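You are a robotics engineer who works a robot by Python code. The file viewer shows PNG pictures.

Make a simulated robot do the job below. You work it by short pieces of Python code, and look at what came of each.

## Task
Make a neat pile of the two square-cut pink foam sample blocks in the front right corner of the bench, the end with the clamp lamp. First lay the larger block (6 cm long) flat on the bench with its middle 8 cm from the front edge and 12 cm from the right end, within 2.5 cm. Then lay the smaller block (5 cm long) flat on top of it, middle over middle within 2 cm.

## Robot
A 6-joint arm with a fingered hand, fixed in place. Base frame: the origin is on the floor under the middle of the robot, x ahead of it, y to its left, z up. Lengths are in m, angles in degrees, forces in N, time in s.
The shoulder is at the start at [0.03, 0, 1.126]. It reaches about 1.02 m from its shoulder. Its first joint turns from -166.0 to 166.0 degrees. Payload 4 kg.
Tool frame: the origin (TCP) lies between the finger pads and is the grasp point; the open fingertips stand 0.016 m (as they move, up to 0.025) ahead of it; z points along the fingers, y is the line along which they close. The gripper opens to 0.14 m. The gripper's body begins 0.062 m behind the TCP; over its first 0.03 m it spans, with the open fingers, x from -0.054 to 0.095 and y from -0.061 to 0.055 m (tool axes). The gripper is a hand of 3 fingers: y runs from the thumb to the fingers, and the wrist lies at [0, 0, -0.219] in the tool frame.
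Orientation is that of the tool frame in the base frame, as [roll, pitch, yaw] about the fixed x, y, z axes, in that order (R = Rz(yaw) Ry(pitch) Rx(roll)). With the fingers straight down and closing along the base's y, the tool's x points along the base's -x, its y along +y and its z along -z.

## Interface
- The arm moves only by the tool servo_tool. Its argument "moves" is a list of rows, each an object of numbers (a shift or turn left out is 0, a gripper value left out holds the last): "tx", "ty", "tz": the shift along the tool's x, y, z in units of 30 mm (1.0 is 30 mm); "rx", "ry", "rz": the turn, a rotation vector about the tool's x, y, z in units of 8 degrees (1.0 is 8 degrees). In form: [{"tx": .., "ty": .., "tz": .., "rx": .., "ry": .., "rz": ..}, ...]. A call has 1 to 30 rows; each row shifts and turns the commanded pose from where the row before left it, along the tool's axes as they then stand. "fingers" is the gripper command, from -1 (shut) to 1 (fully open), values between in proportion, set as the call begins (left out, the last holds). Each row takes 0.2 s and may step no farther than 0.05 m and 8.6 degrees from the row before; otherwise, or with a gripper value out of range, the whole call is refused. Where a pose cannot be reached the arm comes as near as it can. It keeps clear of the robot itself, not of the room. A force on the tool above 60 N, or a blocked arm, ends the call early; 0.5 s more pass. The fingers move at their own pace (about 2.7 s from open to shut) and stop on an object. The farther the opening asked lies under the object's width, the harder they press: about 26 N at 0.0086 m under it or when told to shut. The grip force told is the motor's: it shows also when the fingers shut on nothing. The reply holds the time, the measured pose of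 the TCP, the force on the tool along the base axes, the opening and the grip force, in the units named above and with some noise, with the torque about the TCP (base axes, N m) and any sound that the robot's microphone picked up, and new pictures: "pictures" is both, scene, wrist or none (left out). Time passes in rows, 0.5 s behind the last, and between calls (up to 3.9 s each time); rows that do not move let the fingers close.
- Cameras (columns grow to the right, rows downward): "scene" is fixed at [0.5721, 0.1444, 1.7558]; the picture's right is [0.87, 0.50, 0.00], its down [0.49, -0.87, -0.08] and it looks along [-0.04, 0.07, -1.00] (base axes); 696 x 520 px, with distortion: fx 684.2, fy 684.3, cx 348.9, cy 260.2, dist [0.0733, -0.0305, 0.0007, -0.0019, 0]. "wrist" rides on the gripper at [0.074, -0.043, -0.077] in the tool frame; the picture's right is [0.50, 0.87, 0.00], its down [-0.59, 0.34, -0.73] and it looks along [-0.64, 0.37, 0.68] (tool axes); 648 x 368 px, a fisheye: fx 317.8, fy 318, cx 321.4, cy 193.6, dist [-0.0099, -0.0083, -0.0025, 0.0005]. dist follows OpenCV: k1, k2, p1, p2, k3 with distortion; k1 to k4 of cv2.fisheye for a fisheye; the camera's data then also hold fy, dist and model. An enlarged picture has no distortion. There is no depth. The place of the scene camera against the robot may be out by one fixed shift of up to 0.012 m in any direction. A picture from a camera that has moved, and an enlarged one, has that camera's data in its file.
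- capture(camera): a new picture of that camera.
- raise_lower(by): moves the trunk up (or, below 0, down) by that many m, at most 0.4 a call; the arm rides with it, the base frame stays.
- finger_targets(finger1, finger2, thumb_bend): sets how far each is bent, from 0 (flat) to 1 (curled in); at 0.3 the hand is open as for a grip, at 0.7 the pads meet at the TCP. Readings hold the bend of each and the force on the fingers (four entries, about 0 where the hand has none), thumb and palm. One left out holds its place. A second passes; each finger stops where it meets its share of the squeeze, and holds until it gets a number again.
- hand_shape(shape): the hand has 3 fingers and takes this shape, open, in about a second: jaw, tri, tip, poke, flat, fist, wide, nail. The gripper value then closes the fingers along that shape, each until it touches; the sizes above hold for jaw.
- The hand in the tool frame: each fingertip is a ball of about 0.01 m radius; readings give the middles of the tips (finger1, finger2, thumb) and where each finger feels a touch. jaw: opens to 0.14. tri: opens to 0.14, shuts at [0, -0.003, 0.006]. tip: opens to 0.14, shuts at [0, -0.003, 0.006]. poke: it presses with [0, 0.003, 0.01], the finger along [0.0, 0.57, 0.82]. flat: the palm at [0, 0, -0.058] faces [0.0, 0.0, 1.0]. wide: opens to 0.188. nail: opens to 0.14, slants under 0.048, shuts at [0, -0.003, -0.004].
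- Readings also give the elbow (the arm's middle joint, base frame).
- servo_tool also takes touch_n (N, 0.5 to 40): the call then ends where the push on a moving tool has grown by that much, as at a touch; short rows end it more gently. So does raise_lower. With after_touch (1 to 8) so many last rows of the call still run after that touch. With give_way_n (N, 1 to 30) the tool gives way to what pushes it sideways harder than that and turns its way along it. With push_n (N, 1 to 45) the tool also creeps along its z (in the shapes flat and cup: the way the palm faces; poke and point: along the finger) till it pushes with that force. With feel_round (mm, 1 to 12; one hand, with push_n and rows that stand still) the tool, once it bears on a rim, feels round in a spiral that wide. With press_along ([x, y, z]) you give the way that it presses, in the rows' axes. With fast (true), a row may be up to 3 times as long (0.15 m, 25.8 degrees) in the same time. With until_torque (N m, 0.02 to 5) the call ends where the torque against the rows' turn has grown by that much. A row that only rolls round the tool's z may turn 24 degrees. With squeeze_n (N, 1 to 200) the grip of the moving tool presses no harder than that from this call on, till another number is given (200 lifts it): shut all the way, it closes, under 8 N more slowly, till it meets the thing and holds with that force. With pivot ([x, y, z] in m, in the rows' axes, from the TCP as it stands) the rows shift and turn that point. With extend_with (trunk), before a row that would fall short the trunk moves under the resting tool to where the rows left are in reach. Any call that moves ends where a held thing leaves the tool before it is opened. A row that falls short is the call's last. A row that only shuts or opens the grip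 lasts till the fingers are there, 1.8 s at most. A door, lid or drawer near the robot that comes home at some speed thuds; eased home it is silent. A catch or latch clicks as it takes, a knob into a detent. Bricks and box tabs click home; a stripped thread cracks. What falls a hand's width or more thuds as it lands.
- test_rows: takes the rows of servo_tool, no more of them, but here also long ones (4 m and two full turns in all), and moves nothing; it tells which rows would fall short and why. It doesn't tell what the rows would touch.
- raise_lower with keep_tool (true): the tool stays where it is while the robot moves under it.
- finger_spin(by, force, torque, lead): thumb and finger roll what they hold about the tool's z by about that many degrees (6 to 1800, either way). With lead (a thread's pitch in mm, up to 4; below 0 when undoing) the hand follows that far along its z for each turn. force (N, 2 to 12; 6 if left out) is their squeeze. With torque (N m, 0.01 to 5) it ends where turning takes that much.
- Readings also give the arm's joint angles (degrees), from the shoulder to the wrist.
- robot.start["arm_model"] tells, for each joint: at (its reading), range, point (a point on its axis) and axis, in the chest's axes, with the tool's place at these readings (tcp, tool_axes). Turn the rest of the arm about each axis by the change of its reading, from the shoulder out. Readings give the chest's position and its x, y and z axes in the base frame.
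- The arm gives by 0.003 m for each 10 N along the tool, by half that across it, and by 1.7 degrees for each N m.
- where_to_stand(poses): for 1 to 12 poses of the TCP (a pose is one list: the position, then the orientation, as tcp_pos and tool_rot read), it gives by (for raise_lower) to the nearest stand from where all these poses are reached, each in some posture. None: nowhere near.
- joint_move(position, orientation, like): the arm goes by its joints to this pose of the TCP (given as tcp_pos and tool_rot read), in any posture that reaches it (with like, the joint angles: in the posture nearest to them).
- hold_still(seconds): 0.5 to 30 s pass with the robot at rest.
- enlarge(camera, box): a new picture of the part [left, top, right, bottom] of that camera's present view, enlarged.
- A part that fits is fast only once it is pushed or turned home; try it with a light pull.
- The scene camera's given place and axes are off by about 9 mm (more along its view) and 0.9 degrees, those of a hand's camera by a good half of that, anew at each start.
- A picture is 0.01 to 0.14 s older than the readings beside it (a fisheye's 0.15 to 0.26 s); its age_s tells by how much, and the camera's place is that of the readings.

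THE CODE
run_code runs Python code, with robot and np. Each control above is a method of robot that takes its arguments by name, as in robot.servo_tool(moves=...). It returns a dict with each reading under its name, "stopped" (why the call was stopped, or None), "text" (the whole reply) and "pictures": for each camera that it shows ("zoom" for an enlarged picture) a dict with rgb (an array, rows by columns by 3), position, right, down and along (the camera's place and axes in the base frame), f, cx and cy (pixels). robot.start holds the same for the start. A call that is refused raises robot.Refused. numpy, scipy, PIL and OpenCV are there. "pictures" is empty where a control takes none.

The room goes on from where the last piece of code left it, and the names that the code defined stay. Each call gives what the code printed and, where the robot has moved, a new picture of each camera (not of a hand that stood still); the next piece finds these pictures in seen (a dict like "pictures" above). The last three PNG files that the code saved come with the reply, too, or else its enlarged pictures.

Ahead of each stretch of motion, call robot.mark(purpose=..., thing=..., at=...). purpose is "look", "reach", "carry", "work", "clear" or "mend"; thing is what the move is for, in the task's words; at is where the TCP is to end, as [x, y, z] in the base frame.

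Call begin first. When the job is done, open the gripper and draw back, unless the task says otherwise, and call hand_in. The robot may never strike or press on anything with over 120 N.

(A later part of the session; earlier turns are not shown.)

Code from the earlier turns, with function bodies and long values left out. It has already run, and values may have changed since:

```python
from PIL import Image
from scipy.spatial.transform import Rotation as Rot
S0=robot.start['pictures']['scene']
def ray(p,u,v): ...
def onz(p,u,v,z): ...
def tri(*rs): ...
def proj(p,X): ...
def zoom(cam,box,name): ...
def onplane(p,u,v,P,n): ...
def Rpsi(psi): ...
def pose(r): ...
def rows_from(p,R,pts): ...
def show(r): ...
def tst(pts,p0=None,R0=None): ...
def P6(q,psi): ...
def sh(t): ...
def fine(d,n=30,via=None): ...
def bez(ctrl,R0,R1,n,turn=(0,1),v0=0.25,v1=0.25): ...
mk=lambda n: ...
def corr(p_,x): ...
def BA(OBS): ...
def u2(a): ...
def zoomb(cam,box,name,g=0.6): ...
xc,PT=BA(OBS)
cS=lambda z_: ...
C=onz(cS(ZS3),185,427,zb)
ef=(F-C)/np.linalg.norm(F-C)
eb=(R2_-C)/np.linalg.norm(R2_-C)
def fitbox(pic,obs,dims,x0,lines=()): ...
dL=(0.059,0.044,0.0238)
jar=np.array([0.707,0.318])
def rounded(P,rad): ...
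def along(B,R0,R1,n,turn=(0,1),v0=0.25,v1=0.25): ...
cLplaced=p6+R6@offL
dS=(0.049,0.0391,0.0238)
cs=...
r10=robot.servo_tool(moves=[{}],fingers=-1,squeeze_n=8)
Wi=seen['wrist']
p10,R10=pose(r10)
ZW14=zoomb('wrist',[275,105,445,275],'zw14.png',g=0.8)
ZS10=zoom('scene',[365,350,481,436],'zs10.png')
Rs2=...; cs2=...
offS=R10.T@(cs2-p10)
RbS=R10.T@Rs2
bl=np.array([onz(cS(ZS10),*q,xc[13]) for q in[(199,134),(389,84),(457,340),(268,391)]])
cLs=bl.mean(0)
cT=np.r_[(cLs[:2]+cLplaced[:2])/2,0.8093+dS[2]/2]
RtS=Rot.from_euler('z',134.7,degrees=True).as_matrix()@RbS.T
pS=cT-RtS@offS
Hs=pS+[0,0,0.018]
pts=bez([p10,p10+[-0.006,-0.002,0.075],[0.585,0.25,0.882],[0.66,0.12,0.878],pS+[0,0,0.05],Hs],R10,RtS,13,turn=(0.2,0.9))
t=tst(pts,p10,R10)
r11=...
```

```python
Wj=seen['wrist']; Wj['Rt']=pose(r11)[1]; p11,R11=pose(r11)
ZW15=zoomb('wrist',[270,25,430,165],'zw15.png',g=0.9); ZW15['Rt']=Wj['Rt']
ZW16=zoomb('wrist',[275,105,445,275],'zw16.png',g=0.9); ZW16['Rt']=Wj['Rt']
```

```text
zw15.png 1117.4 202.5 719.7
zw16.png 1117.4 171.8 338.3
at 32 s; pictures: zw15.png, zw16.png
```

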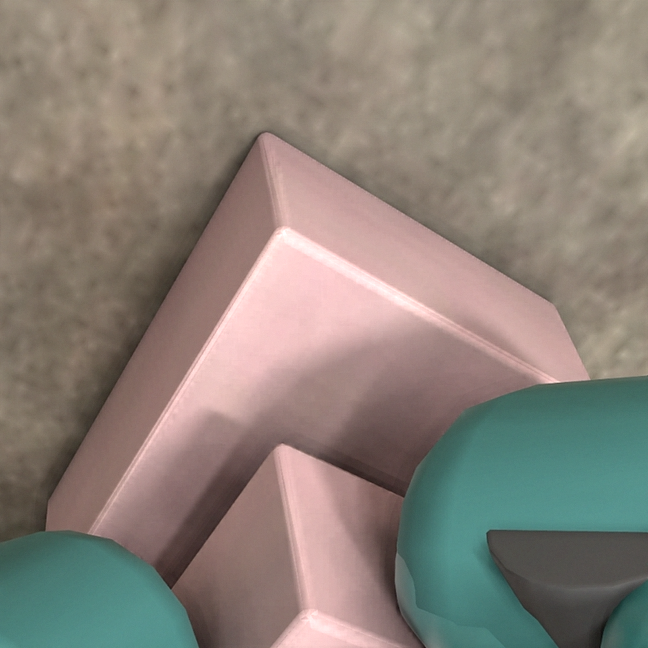

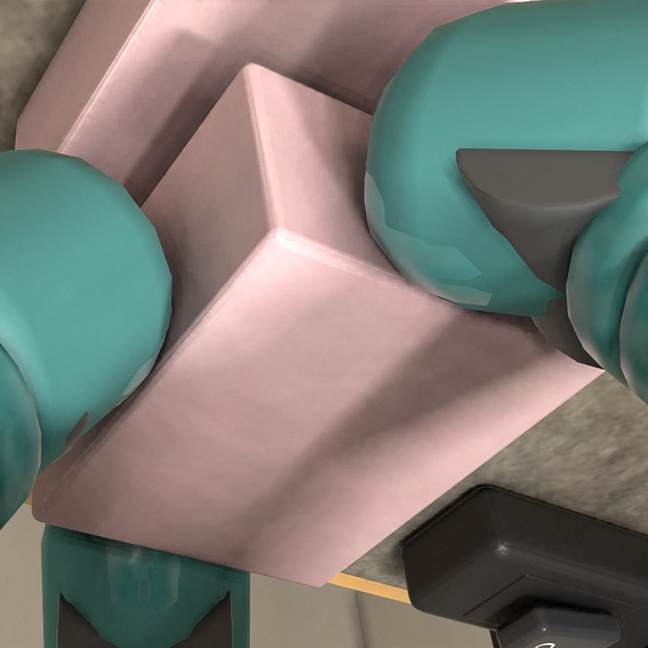

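```python
cl3,Rl3=fitbox(ZW15,[((1,1,1),(283,229)),((1,1,-1),(265,130)),((-1,1,-1),(48,502)),((1,-1,-1),(555,305))],dL,np.r_[0.715,0.099,0.797,0,0,np.radians(135)],
  lines=[((1,1,1),(-1,1,1),(93,533)),((1,1,1),(1,-1,1),(550,381)),((1,-1,-1),(1,-1,1),(589,378))])
cs3,Rs3=fitbox(ZW16,[((1,1,1),(278,232)),((1,1,-1),(249,62)),((-1,1,1),(32,517)),((-1,-1,1),(323,589))],dS,np.r_[p11+R11@offS,0,0,np.radians(135)],
  lines=[((1,-1,1),(-1,-1,1),(603,372)),((1,1,-1),(1,-1,-1),(371,114)),((1,1,-1),(-1,1,-1),(142,207))])
print('offset',cs3-cl3)
goal2=p11+np.r_[(cl3-cs3)[:2],0]; zt=p11[2]-((cs3[2]-cl3[2])-0.0238); goal2[2]=zt; print(goal2)
if np.linalg.norm((cs3-cl3)[:2])<0.008:
    zs=[p11[2]-0.005,p11[2]-0.010,zt+0.006,zt+0.003,zt+0.001,zt-0.0005,zt-0.002,zt-0.0035,zt-0.005]
    fr=[0.5,0.9]+[1]*7
    pts=[(np.r_[p11[:2]+(goal2-p11)[:2]*f,z],R11) for z,f in zip(zs,fr)]
    robot.mark(purpose='carry',thing='smaller pink foam block',at=[float(v) for v in goal2])
    r12=robot.servo_tool(moves=rows_from(p11,R11,pts),touch_n=2.0)
    print(r12['text'])
```

```text
centre [0.7088 0.1014 0.7991] rpy [  0.4095  -0.2285 134.554 ] res [ 0.4  0.5 -0.5 -0.2  0.6  0.1 -0.4  0.4 -0.9  0.2  0.6]
centre [0.7154 0.0992 0.8402] rpy [  0.9305  -0.1811 135.0961] res [-0.9 -0.2  0.5 -2.4  1.   1.5 -1.5 -1.   0.3 -1.2  1.5]
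offset [ 0.0067 -0.0021  0.0412]
[0.6971 0.0918 0.8287]
time: 34.3
tcp_pos: [0.6966, 0.0912, 0.829]
tool_rot: [177.8, 0.6, 134.4]
wrist_force: [-0.3, -0.3, -0.9]
torque: [0.06, -0.01, 0.01]
gripper_width: 0.0302
grasp_force: 7.8
shape: jaw
bend: [0.56, 0.53, 0.69]
finger forces: [6.7, 6.9, 0.0, 0.1, 2.9, 0.1]
fingertips: [[0.0304, 0.0176, 0.0052], [-0.0355, 0.0201, 0.0046], [-0.0006, -0.0081, 0.0048]]
touch: [[0.0223, 0.018, 0.0051], [-0.0262, 0.0204, 0.005], [-0.0001, 0.0008, 0.0037]]
joint angles: [-7.5, 64.0, 0.0, 135.0, 0.8, 88.0, -37.0]
elbow: [0.3518, 0.0414, 1.2865]
joints allow a turn about the tool's z of: [210.0, -130.0]
trunk travel left (down, up): [-0.125, 0.465]
chest position: [-0.0004, 0.0002, 1.1263]
chest axes: [[1.0, 0.0, -0.0003], [0.0, 1.0, -0.0001], [0.0003, 0.0001, 1.0]]
stopped in row 7: the force on the tool changed by as much as was asked; the commanded pose now lies on the row's line, as far along as the tool got
at 34 s; pictures: scene, wrist
```

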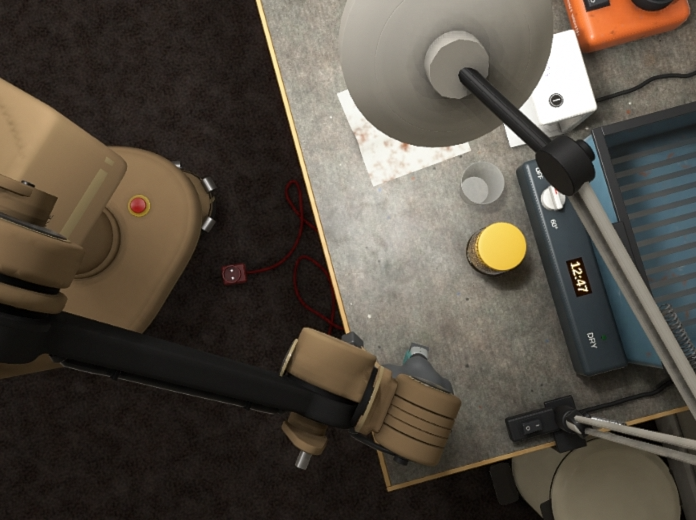

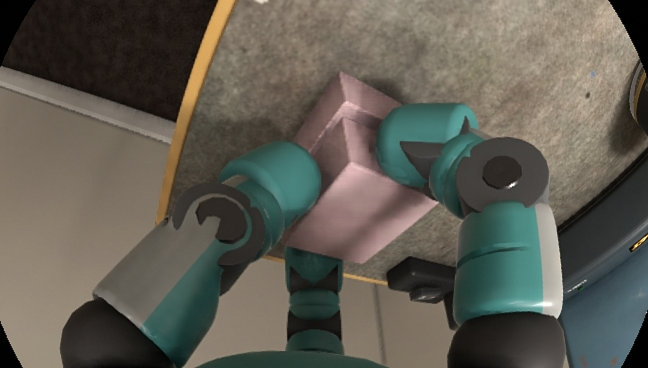

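```python
Wk=seen['wrist']; Wk['Rt']=pose(r12)[1]; p12,R12=pose(r12)
ZW17=zoomb('wrist',[280,60,420,190],'zw17.png',g=0.9); ZW17['Rt']=Wk['Rt']
cs4=cs3+(p12-p11)
for nm,c_,R_,d_ in[('L',cl3,Rl3,dL),('S',cs4,Rs3,dS)]:
    for s in[(1,1,1),(1,1,-1)]: print(nm,s,proj(corr(ZW17,xc),c_+R_@(np.array(s)*np.array(d_)/2)))
print(cs4-cl3)
```

```text
zw17.png 1341.7 187.5 643.0
L (1, 1, 1) [294.1155 261.8771]
L (1, 1, -1) [269.5111 110.4545]
S (1, 1, 1) [301.5524 526.1018]
S (1, 1, -1) [270.7565 319.2868]
[-0.0005 -0.0006  0.0241]
at 34 s; pictures: zw17.png
```

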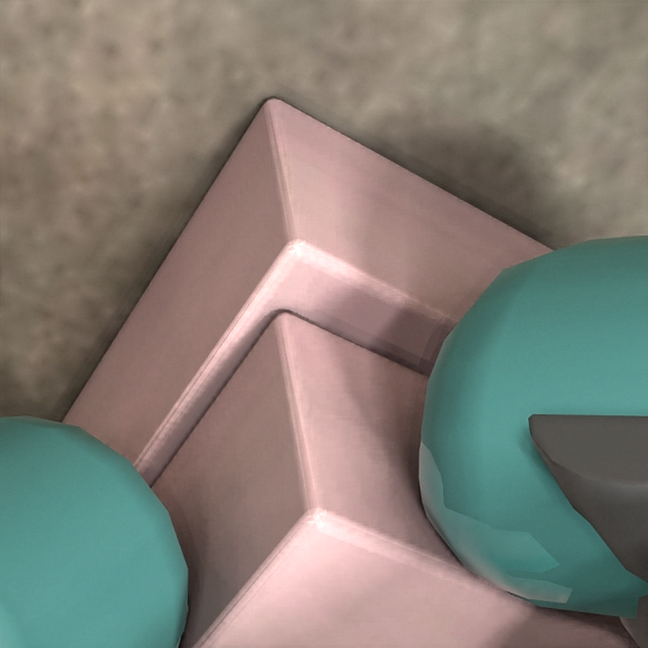

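```python
E=np.array([0.58,0.05,0.94]); ps=p12+[0,0,0.0015]
B=rounded([ps,[p12[0],p12[1],0.905],E],[(0.035,0.06)])
pts=along(B,R12,Rpsi(50),11,turn=(0.4,1),v0=0.3,v1=0.2)
t=tst([(ps,R12)]+pts,p12,R12); print(t)
robot.mark(purpose='clear',thing='smaller pink foam block',at=[float(v) for v in E])
ra=robot.servo_tool(moves=rows_from(p12,R12,[(p12+[0,0,0.0006],R12),(ps,R12)]),fingers=0.2)
print(ra['stopped'],ra['gripper_width'],ra['finger forces'],ra['wrist_force'],ra['fingertips'])
if ra['gripper_width']>0.07 and not ra['stopped'] and 'every row' in t and max(ra['finger forces'])<0.5:
    r13=robot.servo_tool(moves=rows_from(ps,R12,pts),fingers=1)
    print(r13['text'])
```

```text
every row is in reach
None 0.0844 [0.0, 0.0, 0.0, 0.1, 0.0, 0.0] [-0.5, -0.2, 0.0] [[0.046, 0.0256, 0.006], [-0.0463, 0.0271, 0.0053], [-0.0005, -0.0516, 0.005]]
time: 40.4
tcp_pos: [0.5795, 0.0483, 0.9385]
tool_rot: [179.7, 0.3, 140.2]
wrist_force: [0.1, -0.4, -1.0]
torque: [0.0, -0.01, 0.01]
gripper_width: 0.1396
grasp_force: 0.1
shape: jaw
bend: [0.3, 0.29, 0.3]
finger forces: [0.0, 0.1, 0.0, 0.0, 0.1, 0.0]
fingertips: [[0.0694, 0.0396, 0.0048], [-0.07, 0.0401, 0.0062], [-0.0005, -0.0797, 0.0048]]
joint angles: [-5.1, 38.7, 0.0, 138.6, 0.0, 89.6, -45.1]
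elbow: [0.2569, 0.0204, 1.41]
joints allow a turn about the tool's z of: [210.0, -120.0]
trunk travel left (down, up): [-0.125, 0.465]
chest position: [-0.0004, 0.0002, 1.1263]
chest axes: [[1.0, 0.0, -0.0004], [0.0, 1.0, -0.0001], [0.0004, 0.0001, 1.0]]
at 40 s; pictures: scene, wrist
```

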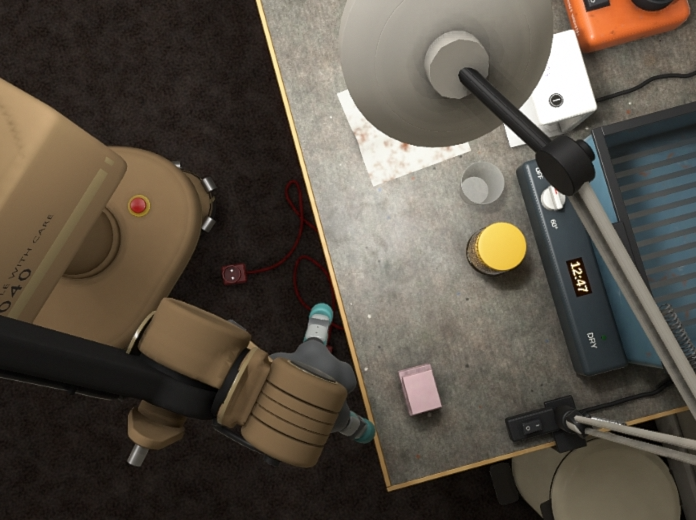

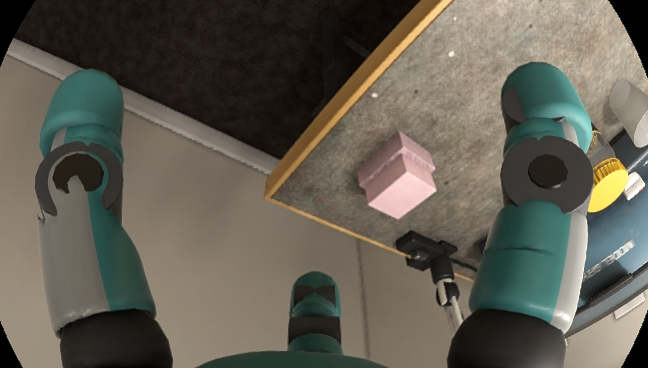

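```python
Wl=seen['wrist']; Wl['Rt']=pose(r13)[1]
ZS11=zoom('scene',[365,350,481,436],'zs11.png')
ZW18=zoomb('wrist',[345,120,450,228],'zw18.png',g=0.9); ZW18['Rt']=Wl['Rt']
Image.fromarray(np.hstack([S0['rgb'][:,250:],seen['scene']['rgb'][:,250:]])).save('cmp.png')
```

```text
zs11.png (517, 696, 3) {'position': array([0.5721, 0.1444, 1.7558]), 'right': array([0.8688, 0.4951, 0.    ]), 'down': array([ 0.4935, -0.8659, -0.0819]), 'along': array([-0.0406,  0.0712, -0.9966]), 'f': 4117.0, 'cx': -96.8, 'cy': -536.8, 'age_s': 0.093}
zw18.png 1770.9 -129.9 443.7
at 40 s; pictures: zs11.png, zw18.png, cmp.png
```

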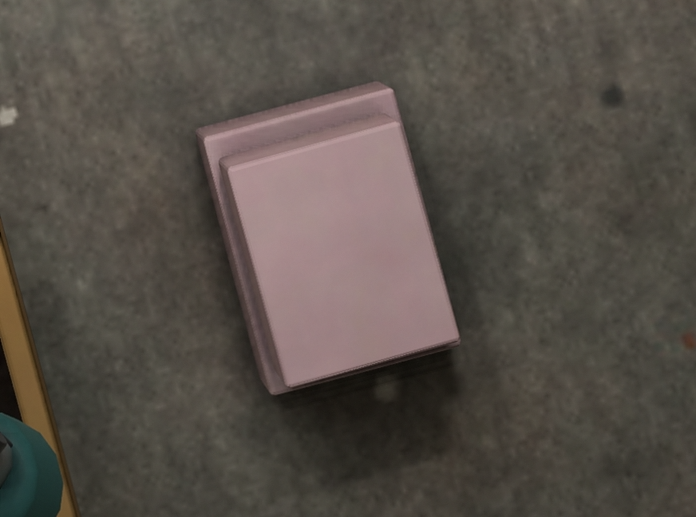

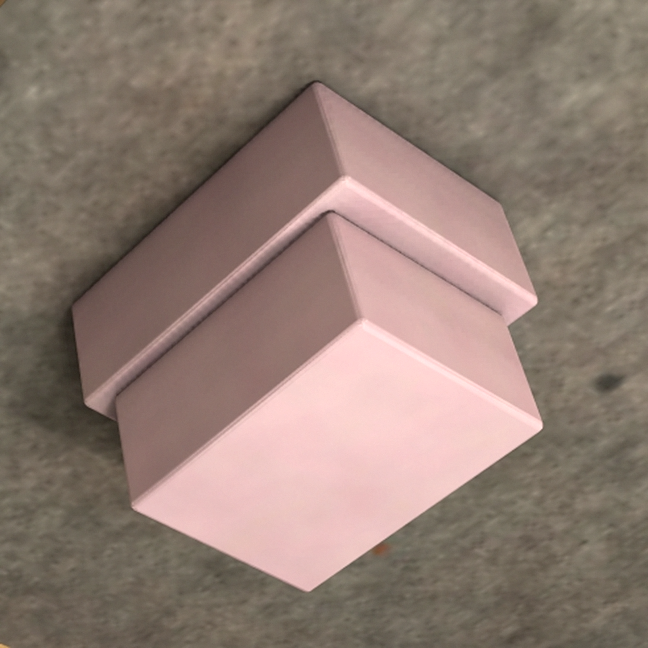

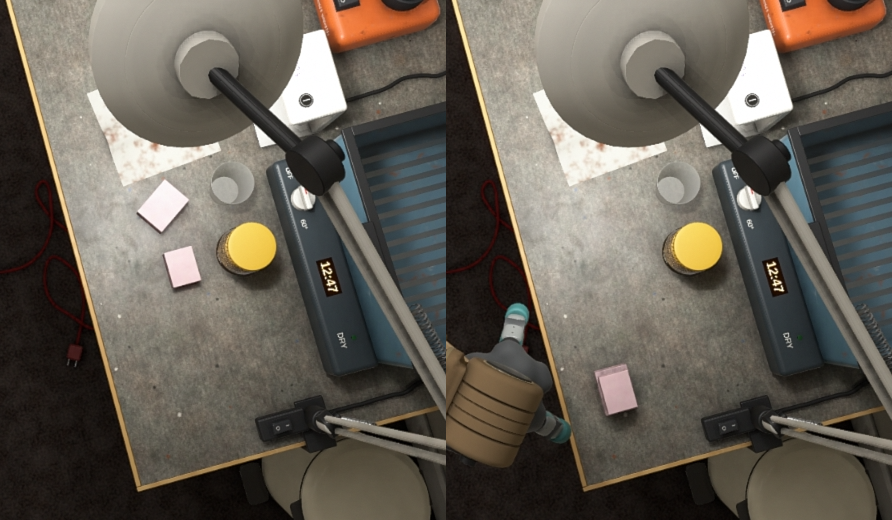

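```python
bl=np.array([onz(cS(ZS11),*q,0.8093) for q in[(203,137),(393,89),(460,344),(272,395)]]).mean(0)
bs=np.array([onz(cS(ZS11),*q,0.8331) for q in[(228,167),(400,122),(458,340),(287,386)]]).mean(0)
print('large: from front',(bl-C)@eb,'from right end',(bl-C)@ef,'small offset',np.linalg.norm((bs-bl)[:2]))
```

```text
large: from front 0.07845751371213515 from right end 0.12301757400342121 small offset 0.00013545750912676713
at 40 s; pictures: none, as the robot has not moved
```

Request:
hand_in()

```text
Handed in.
```

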